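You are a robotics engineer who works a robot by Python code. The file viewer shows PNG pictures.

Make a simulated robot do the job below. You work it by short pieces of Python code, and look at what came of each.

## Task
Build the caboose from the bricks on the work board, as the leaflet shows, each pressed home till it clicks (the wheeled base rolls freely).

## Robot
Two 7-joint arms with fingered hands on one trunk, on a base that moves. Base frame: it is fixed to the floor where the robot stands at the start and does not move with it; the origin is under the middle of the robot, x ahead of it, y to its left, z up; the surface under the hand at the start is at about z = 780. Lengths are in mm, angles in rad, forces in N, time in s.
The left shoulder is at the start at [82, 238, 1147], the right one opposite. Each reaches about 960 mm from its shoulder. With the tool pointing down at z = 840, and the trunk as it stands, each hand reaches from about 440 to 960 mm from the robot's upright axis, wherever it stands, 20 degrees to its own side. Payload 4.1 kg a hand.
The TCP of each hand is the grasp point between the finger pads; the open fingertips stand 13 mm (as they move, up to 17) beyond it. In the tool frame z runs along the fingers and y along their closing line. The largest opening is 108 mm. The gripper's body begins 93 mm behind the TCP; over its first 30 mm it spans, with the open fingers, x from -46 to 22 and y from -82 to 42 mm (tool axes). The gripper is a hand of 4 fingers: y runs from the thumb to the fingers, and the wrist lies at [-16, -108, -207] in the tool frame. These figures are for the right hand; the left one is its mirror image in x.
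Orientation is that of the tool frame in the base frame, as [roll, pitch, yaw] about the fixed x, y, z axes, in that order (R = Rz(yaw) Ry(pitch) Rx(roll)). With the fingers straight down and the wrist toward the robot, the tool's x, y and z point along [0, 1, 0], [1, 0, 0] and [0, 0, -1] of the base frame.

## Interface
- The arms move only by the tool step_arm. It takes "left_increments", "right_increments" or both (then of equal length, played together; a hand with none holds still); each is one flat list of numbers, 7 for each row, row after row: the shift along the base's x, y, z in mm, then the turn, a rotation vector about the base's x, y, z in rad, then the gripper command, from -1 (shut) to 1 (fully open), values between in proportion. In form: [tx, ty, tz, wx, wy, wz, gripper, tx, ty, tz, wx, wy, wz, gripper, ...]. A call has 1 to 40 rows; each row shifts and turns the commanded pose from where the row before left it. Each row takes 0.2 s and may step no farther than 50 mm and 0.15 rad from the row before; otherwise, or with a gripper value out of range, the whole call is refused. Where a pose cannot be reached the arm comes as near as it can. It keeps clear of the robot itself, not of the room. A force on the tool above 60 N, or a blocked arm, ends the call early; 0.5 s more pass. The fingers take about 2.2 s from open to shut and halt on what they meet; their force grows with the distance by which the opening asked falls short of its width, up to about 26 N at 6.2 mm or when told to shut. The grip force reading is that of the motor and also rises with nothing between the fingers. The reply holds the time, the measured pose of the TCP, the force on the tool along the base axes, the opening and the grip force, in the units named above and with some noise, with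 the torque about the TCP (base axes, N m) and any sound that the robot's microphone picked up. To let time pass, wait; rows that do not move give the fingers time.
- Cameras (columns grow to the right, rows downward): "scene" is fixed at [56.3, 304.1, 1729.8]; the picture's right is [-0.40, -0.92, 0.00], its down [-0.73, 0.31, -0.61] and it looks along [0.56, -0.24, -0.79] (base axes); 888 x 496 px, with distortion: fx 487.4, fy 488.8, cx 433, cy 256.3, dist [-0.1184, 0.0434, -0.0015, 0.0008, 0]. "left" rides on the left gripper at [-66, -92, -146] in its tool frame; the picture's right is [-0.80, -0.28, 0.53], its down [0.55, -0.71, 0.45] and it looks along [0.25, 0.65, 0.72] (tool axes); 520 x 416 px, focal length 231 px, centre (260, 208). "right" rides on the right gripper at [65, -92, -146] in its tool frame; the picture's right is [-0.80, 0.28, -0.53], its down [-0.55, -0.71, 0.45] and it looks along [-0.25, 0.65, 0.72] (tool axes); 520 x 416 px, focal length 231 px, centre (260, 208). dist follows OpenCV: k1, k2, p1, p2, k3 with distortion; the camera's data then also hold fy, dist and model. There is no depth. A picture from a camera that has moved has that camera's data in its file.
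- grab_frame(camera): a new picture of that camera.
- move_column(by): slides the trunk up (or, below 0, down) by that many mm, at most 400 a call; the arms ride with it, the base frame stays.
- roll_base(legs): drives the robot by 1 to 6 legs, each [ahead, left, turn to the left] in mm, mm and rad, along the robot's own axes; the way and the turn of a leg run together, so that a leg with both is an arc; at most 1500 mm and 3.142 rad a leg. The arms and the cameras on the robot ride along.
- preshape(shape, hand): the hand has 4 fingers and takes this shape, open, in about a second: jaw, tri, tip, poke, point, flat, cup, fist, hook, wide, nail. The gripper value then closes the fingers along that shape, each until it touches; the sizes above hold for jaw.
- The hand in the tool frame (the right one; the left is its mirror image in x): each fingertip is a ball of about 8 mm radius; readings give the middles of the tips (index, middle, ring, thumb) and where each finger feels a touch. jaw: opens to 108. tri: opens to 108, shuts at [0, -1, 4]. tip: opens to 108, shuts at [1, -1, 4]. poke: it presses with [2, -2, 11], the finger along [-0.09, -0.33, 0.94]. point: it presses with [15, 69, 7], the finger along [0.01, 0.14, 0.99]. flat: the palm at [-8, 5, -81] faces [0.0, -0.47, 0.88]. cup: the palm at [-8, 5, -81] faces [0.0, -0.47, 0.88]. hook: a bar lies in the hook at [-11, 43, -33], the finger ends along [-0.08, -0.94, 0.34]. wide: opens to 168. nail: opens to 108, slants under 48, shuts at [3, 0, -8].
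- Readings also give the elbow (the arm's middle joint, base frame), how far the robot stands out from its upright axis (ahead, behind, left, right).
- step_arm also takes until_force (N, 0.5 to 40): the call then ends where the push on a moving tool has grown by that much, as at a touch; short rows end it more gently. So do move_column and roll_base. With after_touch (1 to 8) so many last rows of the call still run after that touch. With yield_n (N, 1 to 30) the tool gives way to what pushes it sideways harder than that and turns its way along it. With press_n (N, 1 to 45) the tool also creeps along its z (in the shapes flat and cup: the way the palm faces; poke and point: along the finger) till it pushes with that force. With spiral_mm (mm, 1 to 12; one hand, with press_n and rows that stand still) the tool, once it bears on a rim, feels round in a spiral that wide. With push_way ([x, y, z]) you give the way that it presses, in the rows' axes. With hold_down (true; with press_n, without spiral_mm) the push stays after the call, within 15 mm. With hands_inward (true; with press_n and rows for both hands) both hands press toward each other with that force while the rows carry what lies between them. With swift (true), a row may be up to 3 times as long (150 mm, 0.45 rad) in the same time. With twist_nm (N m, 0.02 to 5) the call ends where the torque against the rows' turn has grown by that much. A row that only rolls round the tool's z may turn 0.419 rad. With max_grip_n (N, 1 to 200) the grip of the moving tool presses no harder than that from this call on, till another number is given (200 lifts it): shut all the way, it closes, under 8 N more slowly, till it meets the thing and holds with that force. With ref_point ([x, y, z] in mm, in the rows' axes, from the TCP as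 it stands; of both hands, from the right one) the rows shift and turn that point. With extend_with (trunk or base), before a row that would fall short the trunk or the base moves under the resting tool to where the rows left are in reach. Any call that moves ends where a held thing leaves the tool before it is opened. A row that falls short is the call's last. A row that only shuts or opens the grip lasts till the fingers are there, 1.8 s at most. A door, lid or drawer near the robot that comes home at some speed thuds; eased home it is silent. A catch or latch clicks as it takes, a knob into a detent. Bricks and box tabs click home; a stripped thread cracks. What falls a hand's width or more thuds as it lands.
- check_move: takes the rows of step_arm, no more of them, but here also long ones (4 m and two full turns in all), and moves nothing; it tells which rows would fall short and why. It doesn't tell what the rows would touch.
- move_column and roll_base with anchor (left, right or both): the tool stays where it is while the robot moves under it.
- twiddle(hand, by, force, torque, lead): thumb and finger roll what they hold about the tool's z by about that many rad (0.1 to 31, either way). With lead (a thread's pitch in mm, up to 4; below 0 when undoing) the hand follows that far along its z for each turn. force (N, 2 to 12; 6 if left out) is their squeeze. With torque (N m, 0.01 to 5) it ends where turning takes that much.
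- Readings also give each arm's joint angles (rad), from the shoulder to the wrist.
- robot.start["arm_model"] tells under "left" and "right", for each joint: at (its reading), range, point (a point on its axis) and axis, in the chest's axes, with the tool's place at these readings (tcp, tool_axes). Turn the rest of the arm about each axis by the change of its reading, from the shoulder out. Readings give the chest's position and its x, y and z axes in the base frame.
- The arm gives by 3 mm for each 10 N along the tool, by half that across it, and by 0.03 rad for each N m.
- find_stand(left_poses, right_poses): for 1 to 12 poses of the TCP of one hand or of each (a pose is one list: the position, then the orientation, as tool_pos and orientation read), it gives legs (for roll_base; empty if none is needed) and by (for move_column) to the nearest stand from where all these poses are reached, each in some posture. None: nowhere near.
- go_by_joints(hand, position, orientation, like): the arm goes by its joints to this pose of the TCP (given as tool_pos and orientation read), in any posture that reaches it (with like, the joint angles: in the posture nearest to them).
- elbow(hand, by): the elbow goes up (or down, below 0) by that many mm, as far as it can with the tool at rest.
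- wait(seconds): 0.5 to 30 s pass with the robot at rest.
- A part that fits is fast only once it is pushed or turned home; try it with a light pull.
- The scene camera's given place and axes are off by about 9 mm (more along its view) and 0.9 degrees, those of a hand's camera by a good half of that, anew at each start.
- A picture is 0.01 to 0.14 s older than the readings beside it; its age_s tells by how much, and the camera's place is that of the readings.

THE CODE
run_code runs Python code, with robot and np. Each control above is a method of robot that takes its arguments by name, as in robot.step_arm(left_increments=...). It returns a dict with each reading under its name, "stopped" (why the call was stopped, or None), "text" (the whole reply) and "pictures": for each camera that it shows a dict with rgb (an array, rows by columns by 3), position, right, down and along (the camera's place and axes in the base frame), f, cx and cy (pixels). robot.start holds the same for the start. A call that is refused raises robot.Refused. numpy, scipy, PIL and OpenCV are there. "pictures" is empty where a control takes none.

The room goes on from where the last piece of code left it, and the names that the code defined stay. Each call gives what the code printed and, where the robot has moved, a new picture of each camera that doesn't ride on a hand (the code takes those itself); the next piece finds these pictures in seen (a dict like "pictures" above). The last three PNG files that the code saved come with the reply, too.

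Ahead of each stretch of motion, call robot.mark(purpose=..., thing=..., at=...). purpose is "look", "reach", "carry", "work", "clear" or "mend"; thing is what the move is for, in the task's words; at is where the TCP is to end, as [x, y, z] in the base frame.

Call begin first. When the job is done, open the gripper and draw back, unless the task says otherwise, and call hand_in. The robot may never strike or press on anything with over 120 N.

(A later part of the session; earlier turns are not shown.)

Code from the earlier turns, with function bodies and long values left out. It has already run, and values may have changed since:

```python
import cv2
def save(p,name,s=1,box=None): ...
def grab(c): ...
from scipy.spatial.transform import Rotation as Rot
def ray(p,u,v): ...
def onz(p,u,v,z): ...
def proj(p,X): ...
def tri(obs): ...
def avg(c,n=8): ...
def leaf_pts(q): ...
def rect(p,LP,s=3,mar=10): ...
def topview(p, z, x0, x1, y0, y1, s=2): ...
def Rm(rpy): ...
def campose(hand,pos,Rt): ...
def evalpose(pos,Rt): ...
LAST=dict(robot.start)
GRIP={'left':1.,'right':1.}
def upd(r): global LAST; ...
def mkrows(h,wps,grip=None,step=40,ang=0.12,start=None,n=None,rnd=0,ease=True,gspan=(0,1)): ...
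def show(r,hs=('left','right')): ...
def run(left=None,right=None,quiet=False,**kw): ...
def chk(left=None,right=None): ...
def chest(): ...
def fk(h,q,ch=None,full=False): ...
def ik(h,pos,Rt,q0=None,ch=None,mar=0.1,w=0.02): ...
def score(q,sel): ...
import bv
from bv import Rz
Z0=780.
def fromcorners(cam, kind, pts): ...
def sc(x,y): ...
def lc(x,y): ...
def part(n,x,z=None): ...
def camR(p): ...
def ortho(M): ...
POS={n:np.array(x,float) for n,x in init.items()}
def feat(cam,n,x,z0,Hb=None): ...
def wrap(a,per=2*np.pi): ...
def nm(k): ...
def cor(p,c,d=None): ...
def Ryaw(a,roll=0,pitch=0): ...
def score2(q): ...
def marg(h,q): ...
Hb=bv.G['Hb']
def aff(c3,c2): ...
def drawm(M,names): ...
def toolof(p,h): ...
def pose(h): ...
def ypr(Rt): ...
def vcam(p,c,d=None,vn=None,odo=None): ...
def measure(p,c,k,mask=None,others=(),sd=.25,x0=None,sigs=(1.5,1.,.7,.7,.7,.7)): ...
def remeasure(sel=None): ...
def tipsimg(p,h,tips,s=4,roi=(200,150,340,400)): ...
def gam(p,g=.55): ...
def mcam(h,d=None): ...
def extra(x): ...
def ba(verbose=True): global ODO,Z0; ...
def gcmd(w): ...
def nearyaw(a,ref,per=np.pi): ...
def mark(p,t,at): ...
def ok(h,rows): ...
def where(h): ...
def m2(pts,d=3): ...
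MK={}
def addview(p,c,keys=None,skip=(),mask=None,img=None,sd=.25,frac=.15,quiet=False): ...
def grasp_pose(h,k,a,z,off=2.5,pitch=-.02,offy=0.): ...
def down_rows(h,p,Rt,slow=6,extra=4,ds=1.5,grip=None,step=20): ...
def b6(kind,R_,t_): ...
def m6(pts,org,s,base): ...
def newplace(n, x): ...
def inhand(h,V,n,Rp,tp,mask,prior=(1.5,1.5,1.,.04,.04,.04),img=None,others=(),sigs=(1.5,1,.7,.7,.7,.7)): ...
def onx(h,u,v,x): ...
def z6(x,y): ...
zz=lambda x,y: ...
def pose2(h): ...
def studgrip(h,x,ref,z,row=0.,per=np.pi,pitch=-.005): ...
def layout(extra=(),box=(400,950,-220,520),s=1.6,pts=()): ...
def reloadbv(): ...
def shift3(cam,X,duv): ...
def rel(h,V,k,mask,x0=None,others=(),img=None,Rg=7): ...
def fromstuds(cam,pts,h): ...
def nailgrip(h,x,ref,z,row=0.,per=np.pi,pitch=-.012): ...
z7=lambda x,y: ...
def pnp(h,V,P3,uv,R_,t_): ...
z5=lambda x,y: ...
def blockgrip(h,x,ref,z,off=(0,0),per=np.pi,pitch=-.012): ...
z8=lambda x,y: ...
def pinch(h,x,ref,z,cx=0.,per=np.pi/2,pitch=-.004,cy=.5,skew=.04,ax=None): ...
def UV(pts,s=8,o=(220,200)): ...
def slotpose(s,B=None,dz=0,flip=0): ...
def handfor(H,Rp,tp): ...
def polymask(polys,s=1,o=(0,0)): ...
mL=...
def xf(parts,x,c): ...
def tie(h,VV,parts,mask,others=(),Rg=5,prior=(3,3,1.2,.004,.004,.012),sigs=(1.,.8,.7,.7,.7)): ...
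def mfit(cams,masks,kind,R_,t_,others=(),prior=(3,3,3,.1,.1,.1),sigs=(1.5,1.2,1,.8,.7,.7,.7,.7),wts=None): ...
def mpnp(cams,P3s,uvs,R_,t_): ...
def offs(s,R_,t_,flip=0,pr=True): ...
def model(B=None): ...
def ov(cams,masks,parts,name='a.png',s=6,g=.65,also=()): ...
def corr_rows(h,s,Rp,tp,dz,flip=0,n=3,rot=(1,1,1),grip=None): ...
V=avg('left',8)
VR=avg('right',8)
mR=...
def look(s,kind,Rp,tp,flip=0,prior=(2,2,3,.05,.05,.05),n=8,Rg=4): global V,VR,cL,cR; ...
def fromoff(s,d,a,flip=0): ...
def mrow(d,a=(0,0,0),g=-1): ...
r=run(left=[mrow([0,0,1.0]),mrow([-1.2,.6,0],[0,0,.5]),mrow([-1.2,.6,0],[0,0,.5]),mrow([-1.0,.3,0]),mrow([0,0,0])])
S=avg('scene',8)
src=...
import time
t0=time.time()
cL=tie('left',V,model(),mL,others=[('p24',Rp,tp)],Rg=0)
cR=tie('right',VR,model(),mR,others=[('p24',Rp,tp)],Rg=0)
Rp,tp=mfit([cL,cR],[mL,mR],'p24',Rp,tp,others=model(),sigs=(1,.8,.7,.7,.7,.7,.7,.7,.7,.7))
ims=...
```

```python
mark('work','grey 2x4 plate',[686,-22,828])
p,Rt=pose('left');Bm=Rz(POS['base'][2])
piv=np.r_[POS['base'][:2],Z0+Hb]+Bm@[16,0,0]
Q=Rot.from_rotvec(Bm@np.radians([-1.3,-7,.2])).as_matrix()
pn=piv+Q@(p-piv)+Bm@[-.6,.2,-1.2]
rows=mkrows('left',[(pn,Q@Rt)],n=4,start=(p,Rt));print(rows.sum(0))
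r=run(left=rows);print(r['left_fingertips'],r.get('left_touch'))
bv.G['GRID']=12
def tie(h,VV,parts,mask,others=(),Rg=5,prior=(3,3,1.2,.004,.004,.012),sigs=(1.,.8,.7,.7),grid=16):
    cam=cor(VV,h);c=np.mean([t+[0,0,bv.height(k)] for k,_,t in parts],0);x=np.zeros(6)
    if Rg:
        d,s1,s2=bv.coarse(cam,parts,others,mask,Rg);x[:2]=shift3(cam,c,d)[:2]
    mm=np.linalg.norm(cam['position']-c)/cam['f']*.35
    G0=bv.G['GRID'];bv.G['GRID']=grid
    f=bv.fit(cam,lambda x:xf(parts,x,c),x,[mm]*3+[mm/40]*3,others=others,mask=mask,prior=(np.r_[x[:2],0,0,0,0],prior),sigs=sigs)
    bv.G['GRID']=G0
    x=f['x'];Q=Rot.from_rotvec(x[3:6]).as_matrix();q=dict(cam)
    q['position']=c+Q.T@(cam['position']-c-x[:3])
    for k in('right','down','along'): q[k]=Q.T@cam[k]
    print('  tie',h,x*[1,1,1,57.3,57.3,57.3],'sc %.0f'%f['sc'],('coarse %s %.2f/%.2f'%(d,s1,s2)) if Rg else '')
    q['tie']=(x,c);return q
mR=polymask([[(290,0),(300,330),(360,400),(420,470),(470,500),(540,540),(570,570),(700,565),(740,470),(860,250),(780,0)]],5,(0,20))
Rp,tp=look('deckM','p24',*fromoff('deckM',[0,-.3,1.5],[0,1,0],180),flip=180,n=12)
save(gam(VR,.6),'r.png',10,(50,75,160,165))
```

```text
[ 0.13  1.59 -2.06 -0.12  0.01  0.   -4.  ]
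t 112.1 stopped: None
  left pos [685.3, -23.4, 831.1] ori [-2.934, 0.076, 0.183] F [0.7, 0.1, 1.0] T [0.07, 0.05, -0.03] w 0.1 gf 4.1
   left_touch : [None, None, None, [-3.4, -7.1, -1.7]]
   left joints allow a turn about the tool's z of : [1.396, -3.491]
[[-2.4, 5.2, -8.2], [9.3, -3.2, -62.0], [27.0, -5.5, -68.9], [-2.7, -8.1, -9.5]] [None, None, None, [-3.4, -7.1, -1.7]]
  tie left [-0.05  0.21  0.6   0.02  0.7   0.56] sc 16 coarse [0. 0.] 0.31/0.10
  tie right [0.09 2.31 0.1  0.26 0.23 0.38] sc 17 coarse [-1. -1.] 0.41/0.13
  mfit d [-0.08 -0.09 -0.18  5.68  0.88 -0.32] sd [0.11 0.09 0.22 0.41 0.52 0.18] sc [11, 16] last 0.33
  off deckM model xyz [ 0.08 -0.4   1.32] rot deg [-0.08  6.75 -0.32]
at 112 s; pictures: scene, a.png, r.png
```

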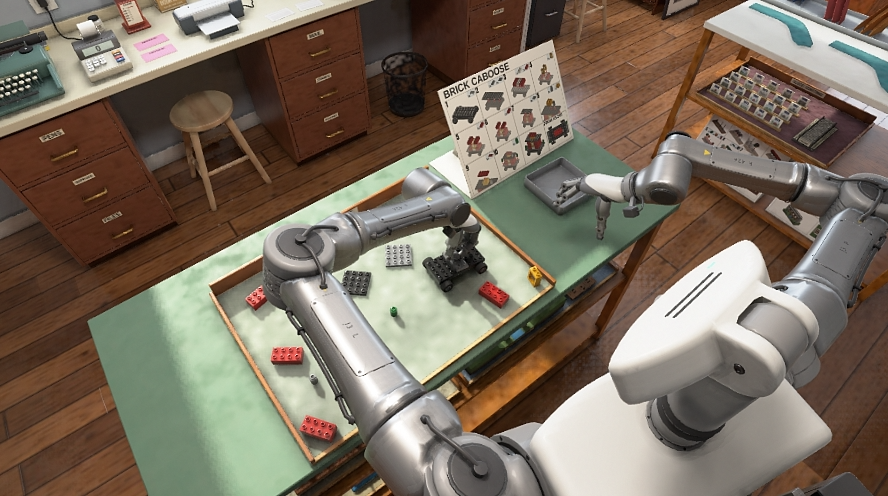

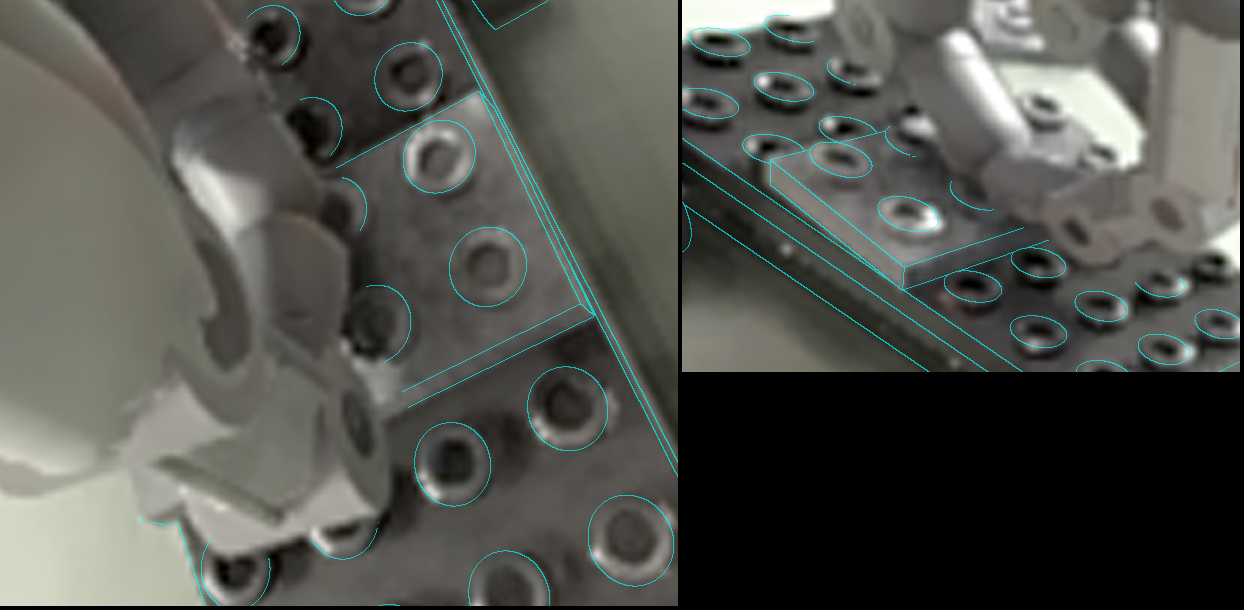

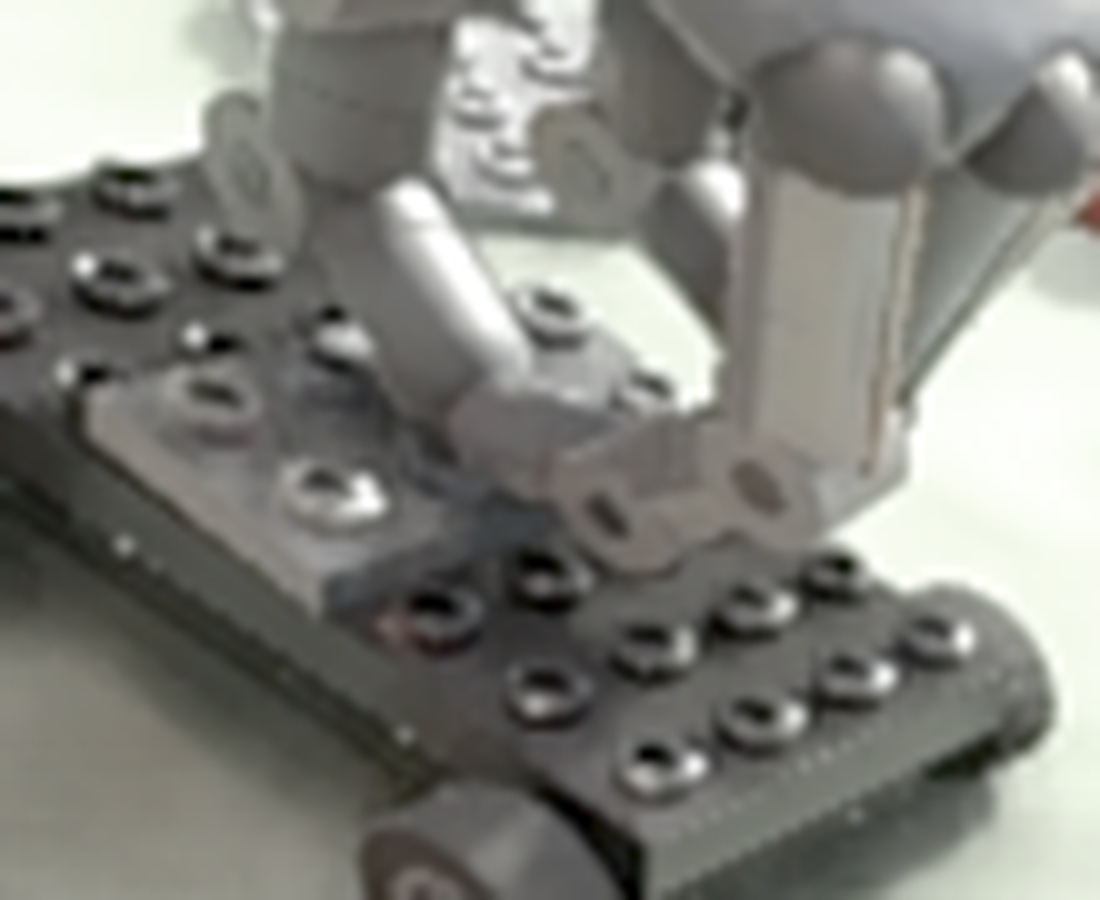

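```python
r=run(left=[[0,0,0,0,0,0,-1]]*6,press_n=28,push_way=[0,0,-1]);print(r['left_fingertips'],r.get('left_touch'));print(r['text'][-300:])
Rp,tp=look('deckM','p24',*fromoff('deckM',[0,-.3,1.],[0,3,0],180),flip=180,n=12)
save(gam(VR,.6),'r.png',10,(50,75,160,165))
```

```text
t 113.4 stopped: None
  left pos [685.3, -26.1, 829.9] ori [-2.936, 0.072, 0.189] F [-1.0, -0.4, 26.8] T [0.08, 0.04, 0.11] w 3.1 gf 5.2
   left_mean force : [-0.05, -0.02, 19.66]
   left_touch : [[-5.7, 2.8, -5.0], None, None, [-0.5, -8.0, -4.4]]
   right_mean force : [0.11, 0.15, 0.17]
   left joints allow a turn about the tool's z of : [1.396, -3.316]
[[-3.9, 4.1, -9.9], [9.3, -3.2, -62.0], [27.0, -5.5, -68.9], [-1.7, -9.0, -10.4]] [[-5.7, 2.8, -5.0], None, None, [-0.5, -8.0, -4.4]]
llow a turn about the tool's z of: [1.396, -3.316]
trunk travel left (down, up): [-646.0, 294.0]
robot x, y, heading: [61.3, 2.4, -0.007]
stands out: [689.0, 289.0, 393.0, 677.0]
chest position: [65.7, -2.2, 1139.8]
chest axes: [[1.0, -0.0018, -0.0011], [0.0018, 1.0, 0.0015], [0.0011, -0.0015, 1.0]]
  tie left [-0.02 -1.49  0.28  0.02  0.61  0.45] sc 16 coarse [-1. -2.] 0.25/0.11
  tie right [ 2.82  0.57 -0.08  0.3   0.25  0.53] sc 16 coarse [ 2. -1.] 0.39/0.12
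  mfit d [ 0.08 -0.21 -0.99 -1.3  -0.28 -0.18] sd [0.11 0.1  0.19 0.45 0.46 0.19] sc [11, 13] last 0.2
  off deckM model xyz [ 0.22 -0.25  0.01] rot deg [ 0.1   1.67 -0.18]
at 113 s; pictures: scene, a.png, r.png
```

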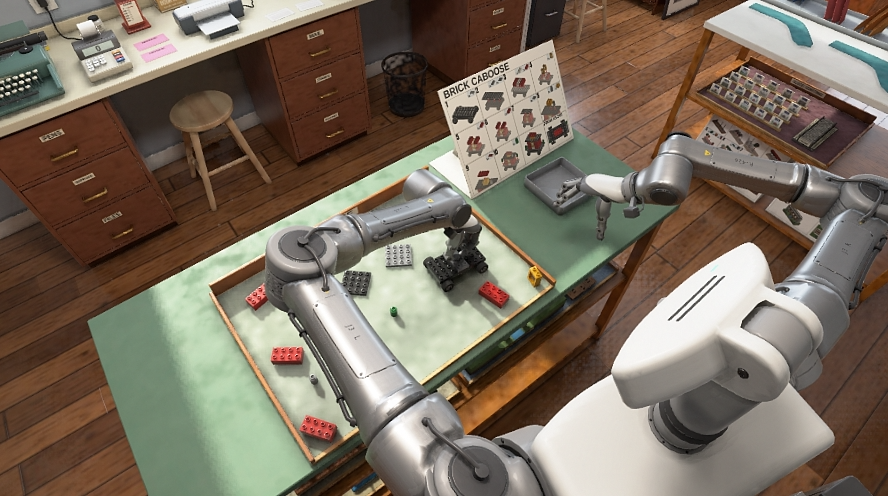

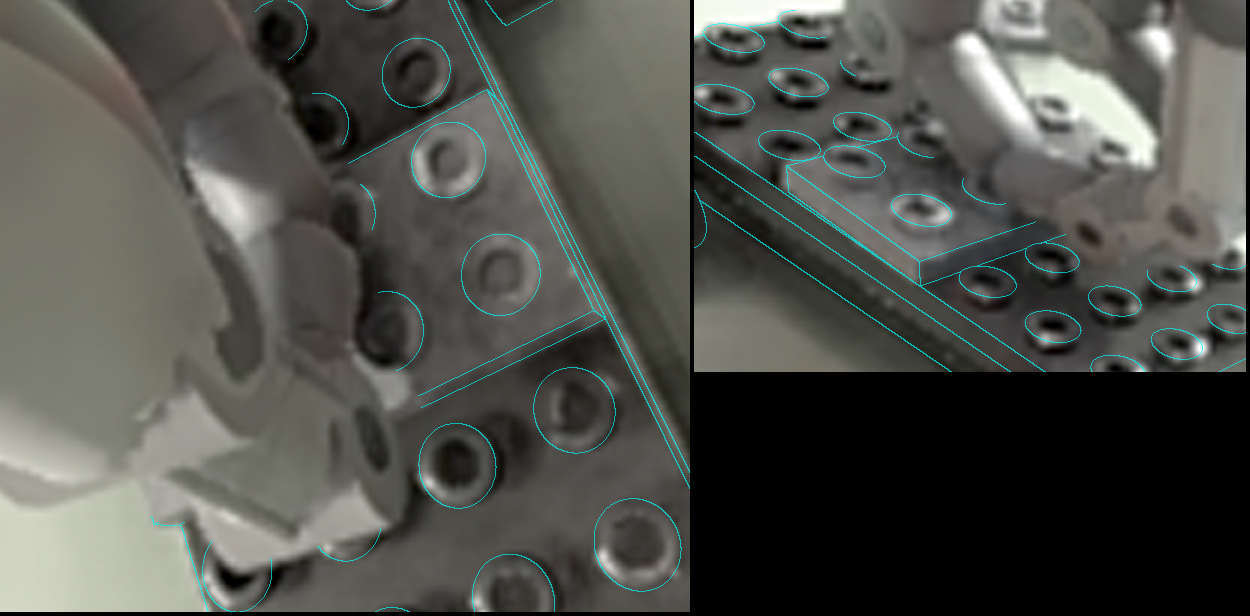

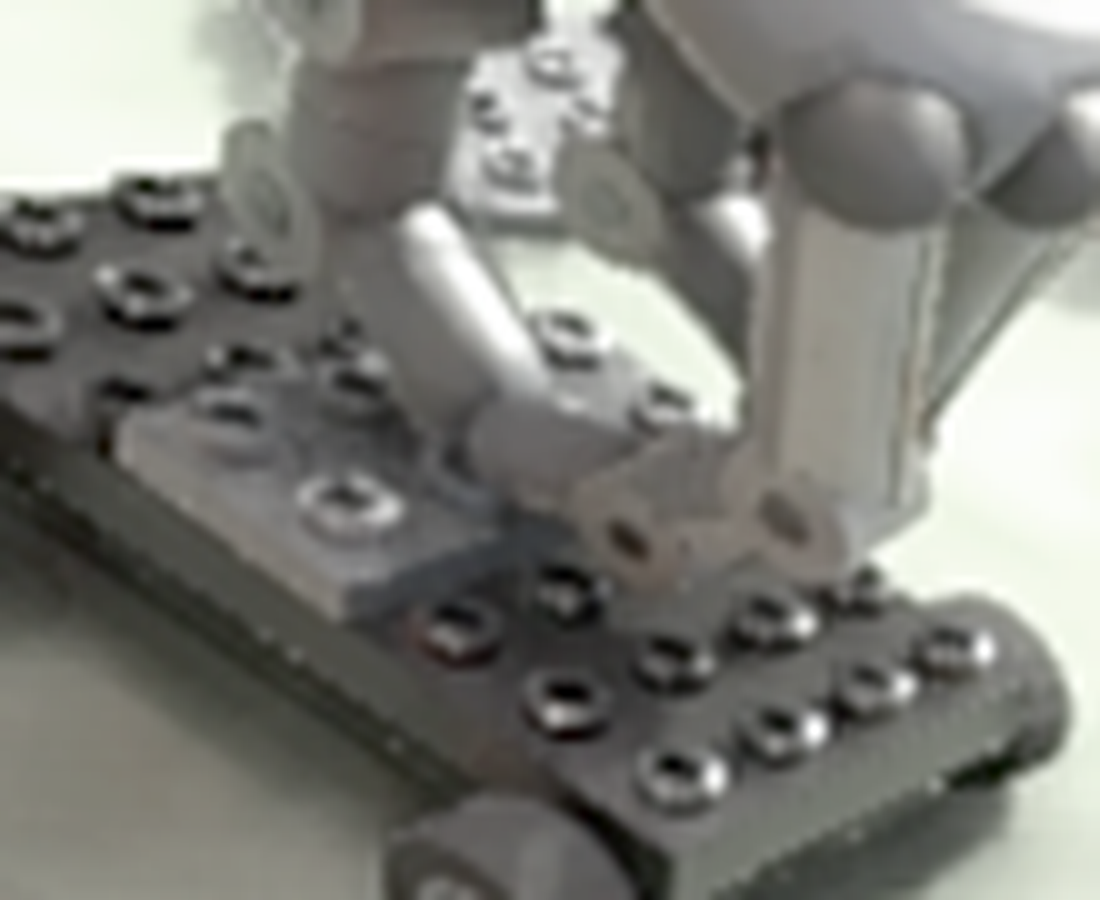

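```python
print(r['text'])
r=run(left=[[0,0,0,0,0,0,-1]]*5,press_n=44,push_way=[0,0,-1]);print(r['left_fingertips'],r.get('left_touch'))
Rp,tp=look('deckM','p24',*fromoff('deckM',[0,-.3,0],[0,1,0],180),flip=180,n=12)
save(gam(VR,.6),'r.png',10,(50,75,160,165))
```

```text
time: 113.4
left_tool_pos: [685.3, -26.1, 829.9]
left_orientation: [-2.936, 0.072, 0.189]
left_wrist_force: [-1.0, -0.4, 26.8]
left_mean force: [-0.05, -0.02, 19.66]
left_ft_torque: [0.08, 0.04, 0.11]
left_grip_width: 3.1
left_grip_force: 5.2
left_shape: nail
left_fingertips: [[-3.9, 4.1, -9.9], [9.3, -3.2, -62.0], [27.0, -5.5, -68.9], [-1.7, -9.0, -10.4]]
left_touch: [[-5.7, 2.8, -5.0], -, -, [-0.5, -8.0, -4.4]]
left_joint angles: [1.508, 0.602, -1.576, 1.616, 1.723, -0.826, -0.131]
left_elbow: [526.3, 316.7, 1160.9]
right_tool_pos: [611.8, -288.8, 919.0]
right_orientation: [3.019, -0.124, 1.866]
right_wrist_force: [-0.4, -0.1, 0.1]
right_mean force: [0.11, 0.15, 0.17]
right_ft_torque: [-0.01, -0.02, 0.05]
right_grip_width: 107.6
right_grip_force: 0.1
right_shape: jaw
right_fingertips: [[9.5, 61.4, 4.8], [-9.2, 62.2, 4.7], [-27.8, 61.8, 0.0], [-6.6, -61.1, 2.4]]
right_joint angles: [0.719, 1.504, -0.744, 2.047, -1.874, 0.771, -2.543]
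right_elbow: [263.5, -598.6, 1147.4]
left joints allow a turn about the tool's z of: [1.396, -3.316]
trunk travel left (down, up): [-646.0, 294.0]
robot x, y, heading: [61.3, 2.4, -0.007]
stands out: [689.0, 289.0, 393.0, 677.0]
chest position: [65.7, -2.2, 1139.8]
chest axes: [[1.0, -0.0018, -0.0011], [0.0018, 1.0, 0.0015], [0.0011, -0.0015, 1.0]]
t 114.6 stopped: None
  left pos [687.4, -27.4, 826.1] ori [-2.946, 0.07, 0.193] F [-3.0, -1.2, 44.8] T [-0.02, 0.09, 0.25] w 5.5 gf 5.3
   left_mean force : [-2.74, -0.42, 39.13]
   left_touch : [[-6.6, 3.0, -3.9], None, None, [1.4, -8.7, -3.9]]
   right_mean force : [-0.07, 0.03, 0.02]
   left joints allow a turn about the tool's z of : [1.222, -3.316]
   heard : click
[[-4.3, 2.6, -11.1], [9.3, -3.2, -62.0], [27.0, -5.5, -68.9], [-2.4, -10.4, -9.5]] [[-6.6, 3.0, -3.9], None, None, [1.4, -8.7, -3.9]]
  tie left [ 0.25 -3.02 -0.13  0.02  0.7   0.4 ] sc 15 coarse [-1. -4.] 0.22/0.10
  tie right [1.08 0.64 1.05 0.34 0.24 0.56] sc 16 coarse [ 1. -1.] 0.37/0.14
  mfit d [ 0.15 -0.33 -0.54 -1.56 -0.37 -0.2 ] sd [0.1  0.12 0.18 0.43 0.42 0.23] sc [11, 13] last 0.21
  off deckM model xyz [ 0.35 -0.2  -0.54] rot deg [ 0.15 -0.6  -0.2 ]
at 115 s; pictures: scene, a.png, r.png
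```

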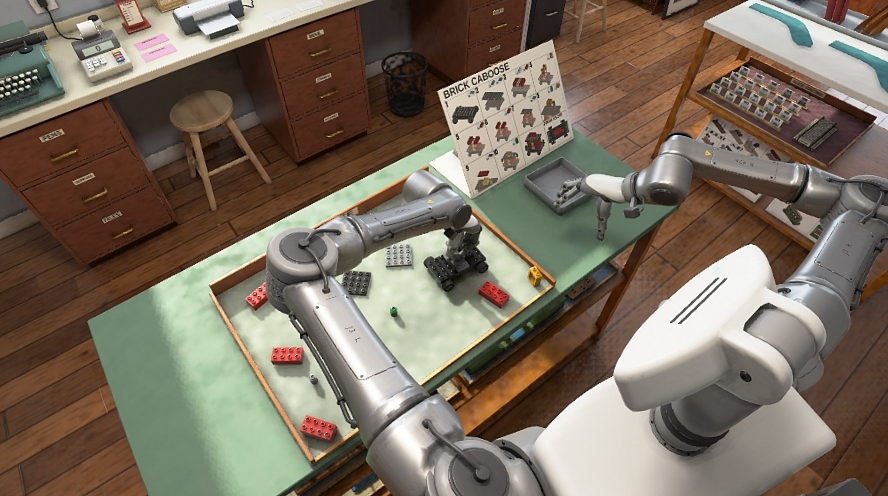

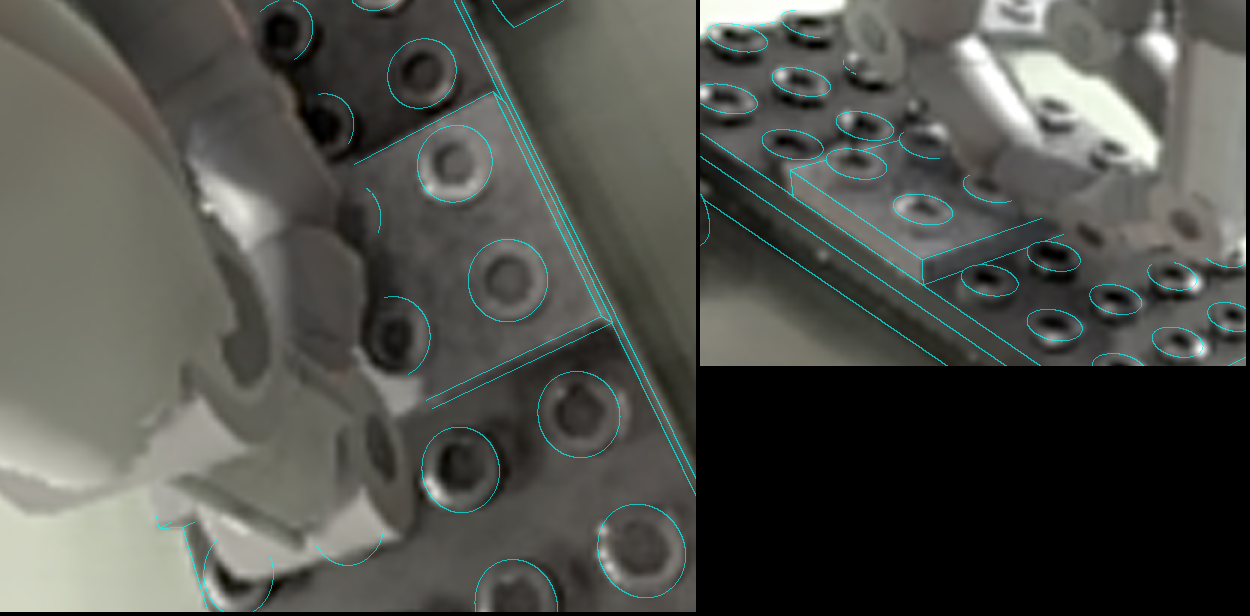

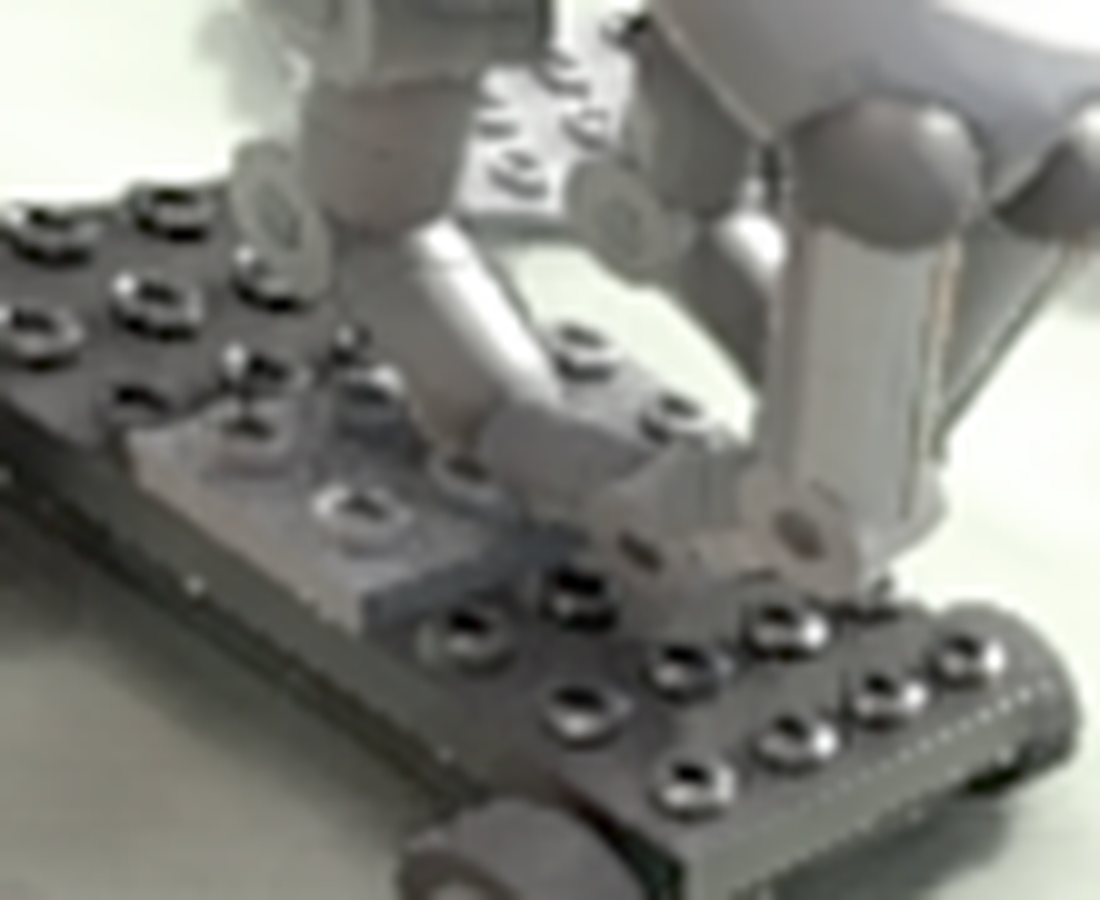

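```python
BUILT=['deckM'];USED={'deckM':'g3'}
POS['base']=np.array([684.3,-17.8,np.radians(-81.5)])
mark('clear','grey 2x4 plate',[686,-24,850])
rows=[[0,0,6,0,0,0,gcmd(22)],[0,0,4,0,0,0,gcmd(22)],[0,0,3,0,0,0,gcmd(32)],[0,0,4,0,0,0,gcmd(36)],[0,0,8,0,0,0,gcmd(40)],[0,0,10,0,0,0,gcmd(44)]]
r=run(left=rows);print(r['left_fingertips'],r.get('left_touch'))
V=avg('left',4);VR=avg('right',6);save(gam(VR,.6),'r.png',5,(0,20,200,200));save(gam(V,.7),'l.png',2)
```

```text
t 116.3 stopped: None
  left pos [683.6, -23.4, 843.9] ori [-2.942, 0.079, 0.186] F [0.7, 0.0, 0.3] T [0.05, 0.0, 0.01] w 47.3 gf 0.1
   left joints allow a turn about the tool's z of : [1.396, -3.491]
[[0.0, 33.5, -7.1], [10.1, -4.3, -51.3], [26.8, -6.4, -59.7], [2.1, -31.7, -9.5]] None
at 116 s; pictures: scene, r.png, l.png
```

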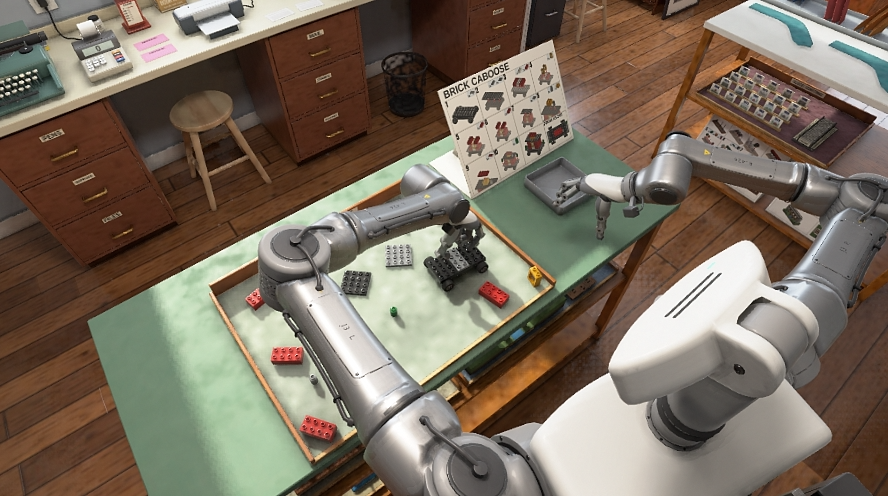

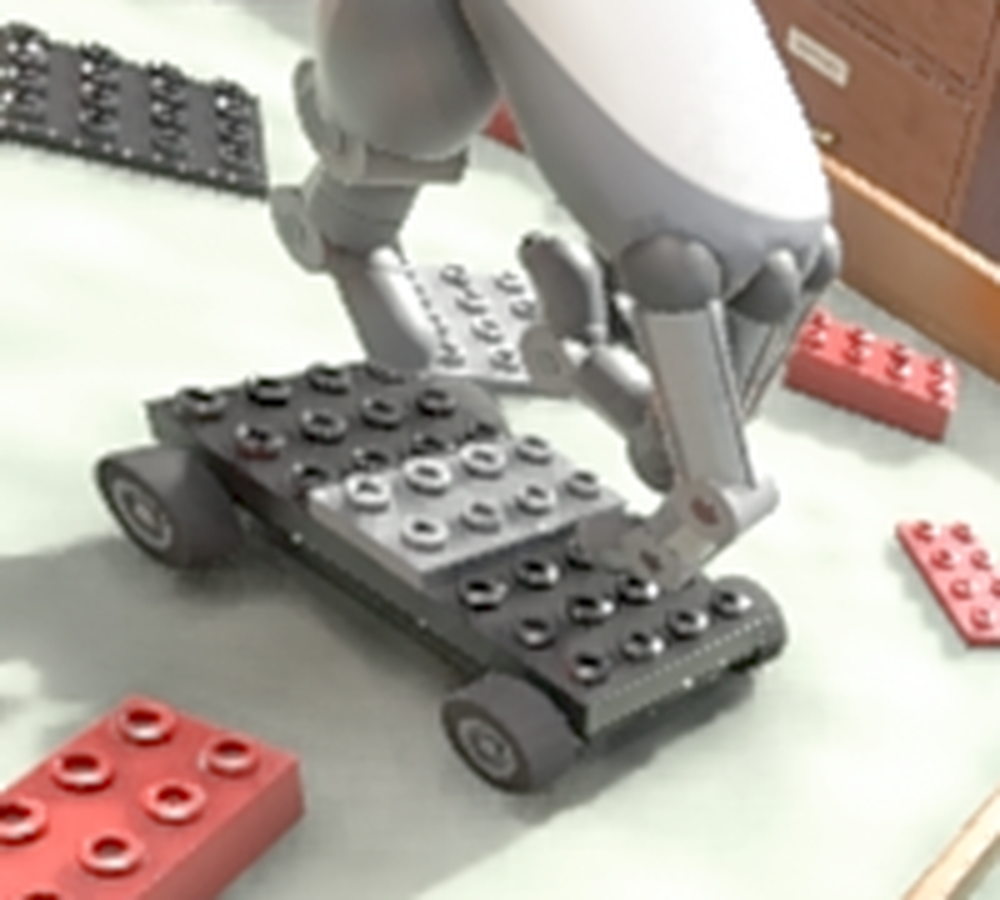

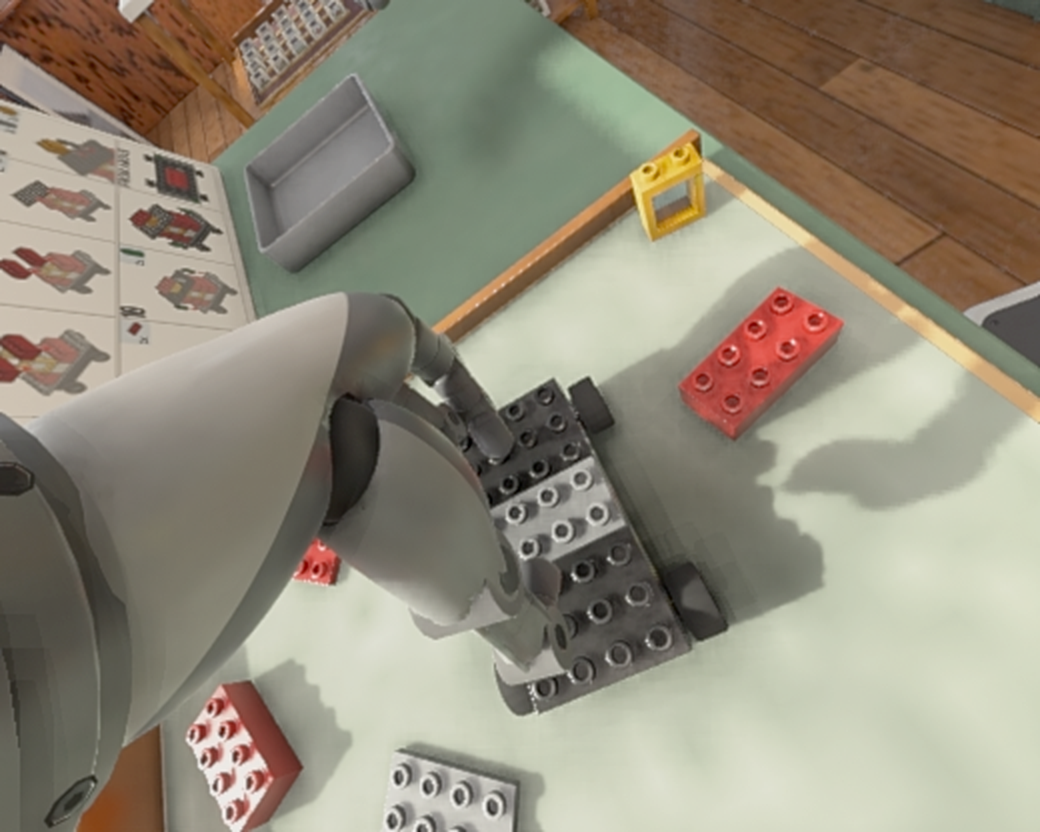

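```python
x=POS['g2']
ph,Rh=nailgrip('left',x,np.radians(-19),812.)
ph=ph-Rh[:,0]*0.5-Rh[:,1]*.8
print(ph,ypr(Rh))
p,Rt=pose('left')
mark('reach','grey 4x4 plate',[ph[0],ph[1],797])
rows=mkrows('left',[(p+[8,10,16],Rt),(ph+[-15,-20,40],Rh),(ph,Rh)],grip=gcmd(58),step=35,ang=.13,rnd=1,start=(p,Rt),gspan=(0,.5))
print(len(rows),ok('left',rows))
r=run(left=rows);print(r['left_fingertips'],r.get('left_touch'))
V=avg('left',8);VR=avg('right',6)
m=MK['left','n56']
x=rel('left',V,'g2',m,img='a.png',Rg=6)
save(gam(VR,.6),'r.png',5,(0,20,200,200))
```

```text
[774.93  91.94 811.99] [72.    0.   -0.69]
24 True
t 121.5 stopped: None
  left pos [774.0, 89.6, 813.7] ori [3.13, -0.005, 2.826] F [-0.3, 0.3, -0.2] T [-0.01, 0.03, 0.01] w 57.4 gf 0.1
   left joints allow a turn about the tool's z of : [2.094, -0.873]
[[-0.5, 36.4, -2.4], [10.1, -4.3, -51.3], [26.8, -6.4, -59.7], [3.2, -37.3, -3.1]] None
   g2 [772.43  93.15] -109.4 coarse [0. 1.] 0.54/0.33 sc 31 in tool [ 2.59  2.93 24.09]
at 122 s; pictures: scene, a.png, r.png
```

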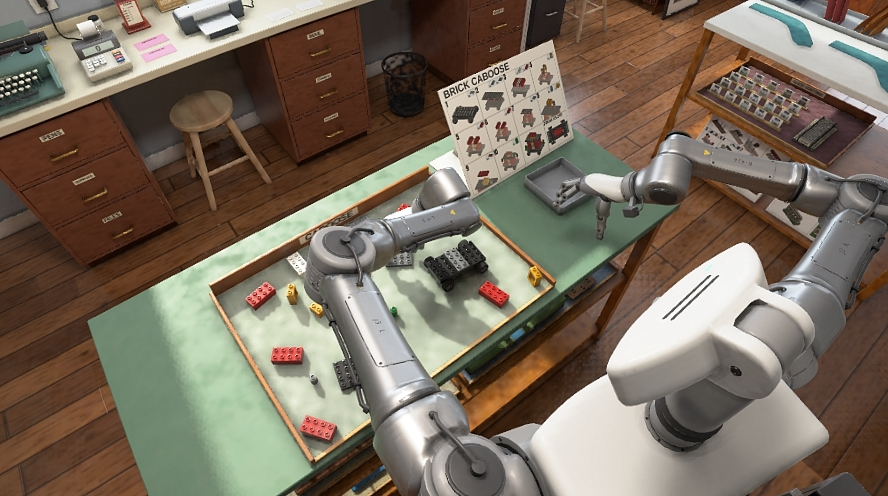

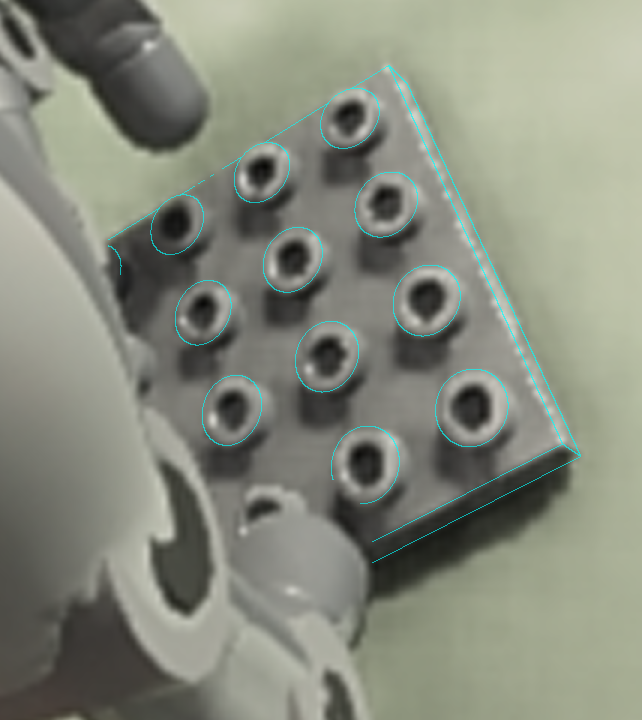

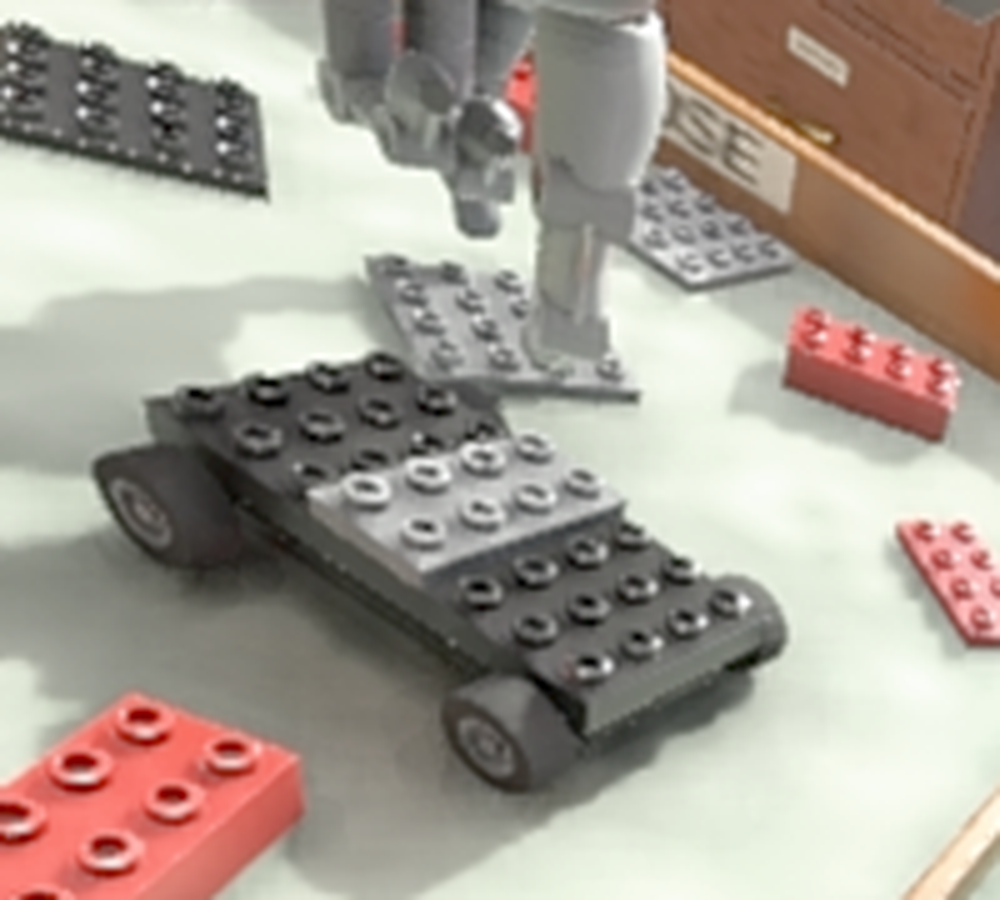

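```python
POS['g2']=x
p,Rt=toolof(V,'left')
tgt=p+Rt[:,1]*(2.93+.3)+Rt[:,0]*(2.59-1.5);tgt[2]=801.
Rn=Ryaw(x[2]+np.pi+np.radians(1.9),pitch=-.005)
print(ypr(Rt),ypr(Rn))
rows=mkrows('left',[(tgt,Rn)],n=3,start=(p,Rt));rows[0,:2]=rows[:,:2].sum(0)*.6;rows[1,:2]=(tgt-p)[:2]*.4;rows[2,:2]=0
r=run(left=rows)
g=GRIP['left']
r=run(left=[[0,0,0,0,0,0,g]]*5,press_n=3);print(r['left_fingertips'],r.get('left_touch'))
V=avg('left',6);x=rel('left',V,'g2',m,img='a.png',Rg=4)
```

```text
[71.91  0.28 -0.68] [72.55  0.   -0.29]
t 122.7 stopped: None
  left pos [773.6, 95.5, 799.6] ori [3.14, -0.001, 2.84] F [-0.2, -0.6, 1.1] T [-0.05, 0.03, -0.03] w 57.4 gf 0.0
   left joints allow a turn about the tool's z of : [2.269, -0.873]
t 124.0 stopped: None
  left pos [775.1, 94.7, 799.8] ori [3.141, -0.001, 2.84] F [-0.5, -1.1, 2.8] T [-0.12, 0.01, -0.02] w 57.4 gf 0.0
   left_mean force : [-0.37, -0.73, 1.93]
   right_mean force : [-0.5, 0.14, -0.23]
   left joints allow a turn about the tool's z of : [2.269, -0.873]
[[-0.5, 36.4, -2.4], [10.1, -4.3, -51.3], [26.8, -6.4, -59.7], [3.2, -37.3, -3.8]] None
   g2 [772.92  94.18] -109.4 coarse [ 0. -1.] 0.59/0.27 sc 27 in tool [ 1.05 -1.14 10.79]
at 124 s; pictures: scene, a.png
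```

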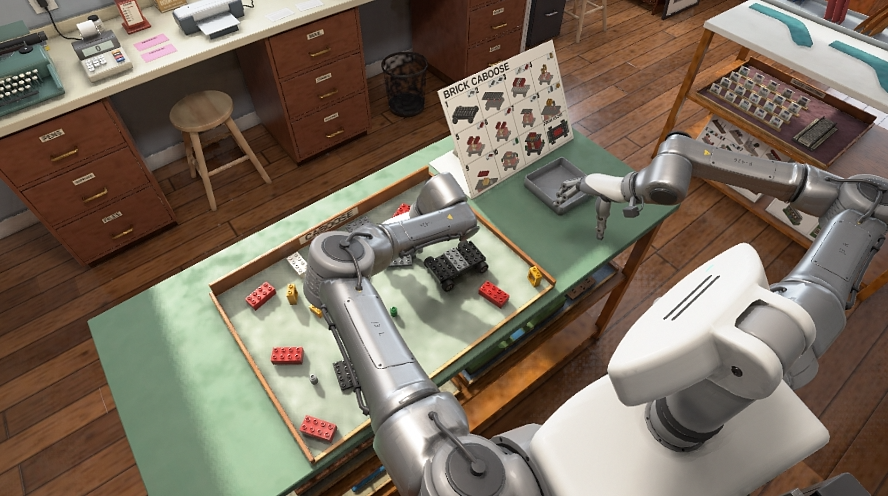

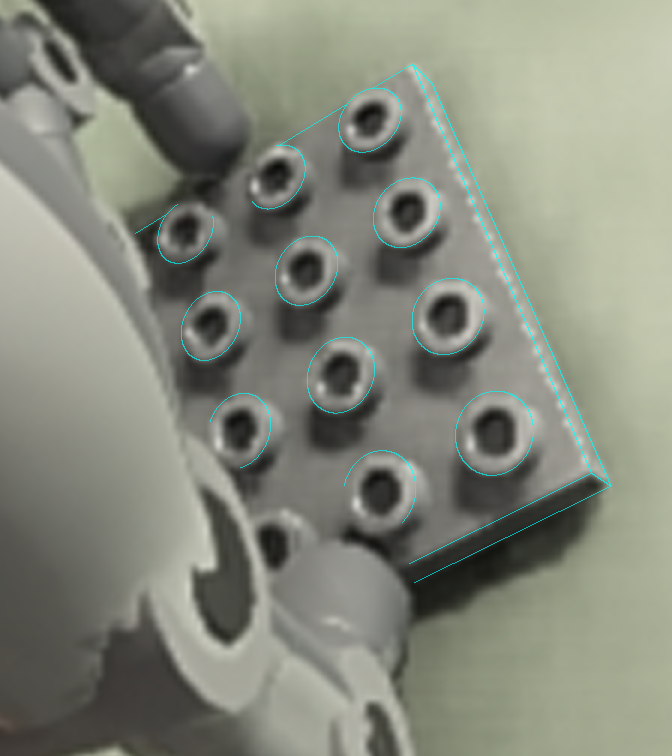

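```python
rows=[[0,0,-1.3,0,0,0,gcmd(52)],[0,0,-1.3,0,0,0,gcmd(46)],[0,0,-1.0,0,0,0,gcmd(40)],[0,0,0,0,0,0,gcmd(40)]]
r=run(left=rows,max_grip_n=5);print(r['left_fingertips'],r.get('left_touch'))
V=avg('left',6);VR=avg('right',6);m=MK['left','n56']|MK['left','n40'];x=rel('left',V,'g2',m,img='a.png',Rg=4)
save(gam(VR,.6),'r.png',10,(50,40,160,120))
```

```text
t 125.3 stopped: None
  left pos [775.2, 96.9, 798.6] ori [3.137, 0.002, 2.842] F [0.2, 1.2, 3.1] T [0.06, -0.06, 0.03] w 46.0 gf 3.4
   left joints allow a turn about the tool's z of : [2.269, -0.873]
[[-1.5, 29.8, -8.3], [10.1, -4.3, -51.3], [27.3, -7.8, -61.1], [1.6, -31.6, -9.3]] None
   g2 [773.86  96.23] -110.6 coarse [-1. -4.] 0.50/0.18 sc 27 in tool [0.68 0.97 8.98]
at 125 s; pictures: scene, a.png, r.png
```

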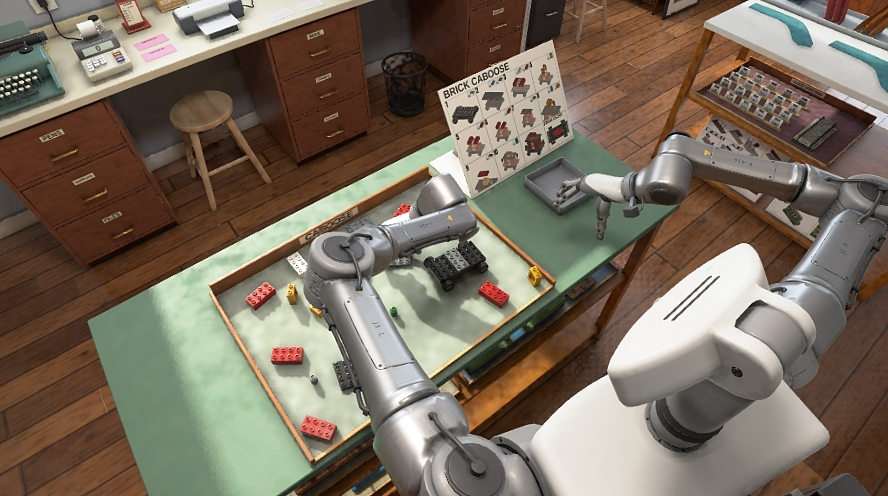

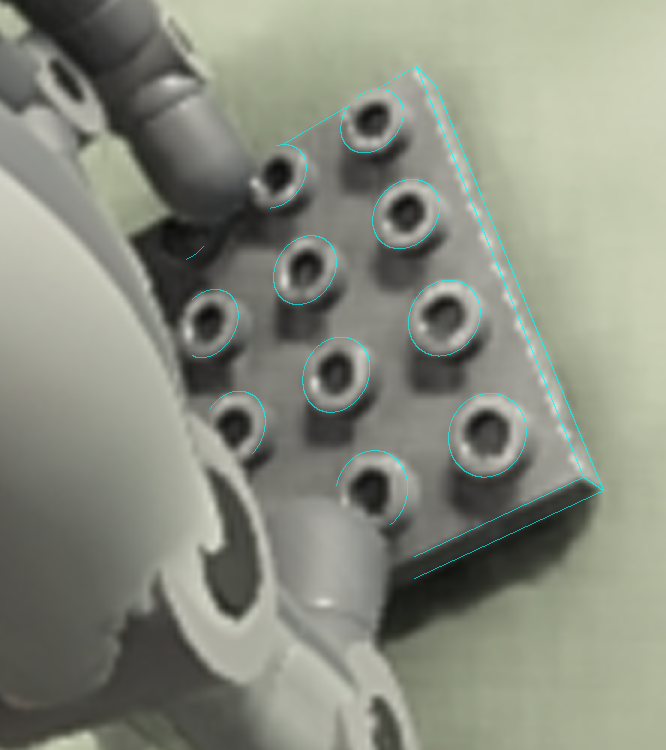

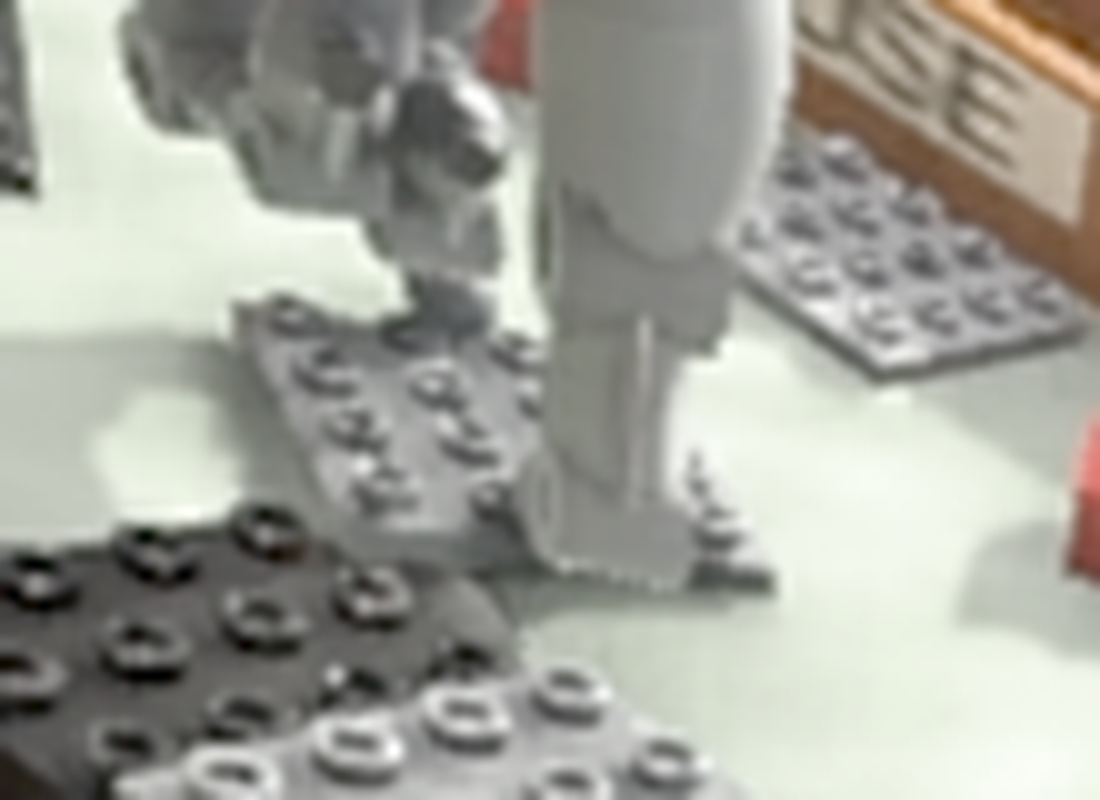

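```python
def inh(h,VV,kind,Rp,tp,m,prior=(2,2,2,.06,.06,.06),img='a.png',others=(),sigs=(1.2,1,.8,.7,.7,.7,.7,.7)):
    c=cor(VV,h);Rp,tp=mfit([c],[m],kind,Rp,tp,prior=prior,others=others,sigs=sigs);p,Rt=toolof(VV,h)
    print('  world',tp,Rot.from_matrix(Rp).as_euler('xyz',degrees=True),'in tool',(tp-p)@Rt,'tilt about tool x,y',np.degrees(np.cross([0,0,-1],Rt.T@Rp[:,2])[:2]))
    if img: ov([c],[m],[(kind,Rp,tp)],name=img,also=others)
    return (Rt.T@Rp,(tp-p)@Rt),Rp,tp
H,Rp,tp=inh('left',V,'p44',Rz(x[2]),np.r_[x[:2],Z0],m)
print(toolof(V,'left')[0])
```

```text
mfit d [-0.07 -0.19  0.25 -0.23  0.39  0.12] sd [0.07 0.14 0.18 0.19 0.25 0.12] sc [27] last 0.03
  world [773.79  96.04 789.22] [  -0.28   -0.35 -110.51] in tool [0.69 0.78 8.73] tilt about tool x,y [0.56 0.39]
[774.2   95.07 797.95]
at 125 s; pictures: a.png
```

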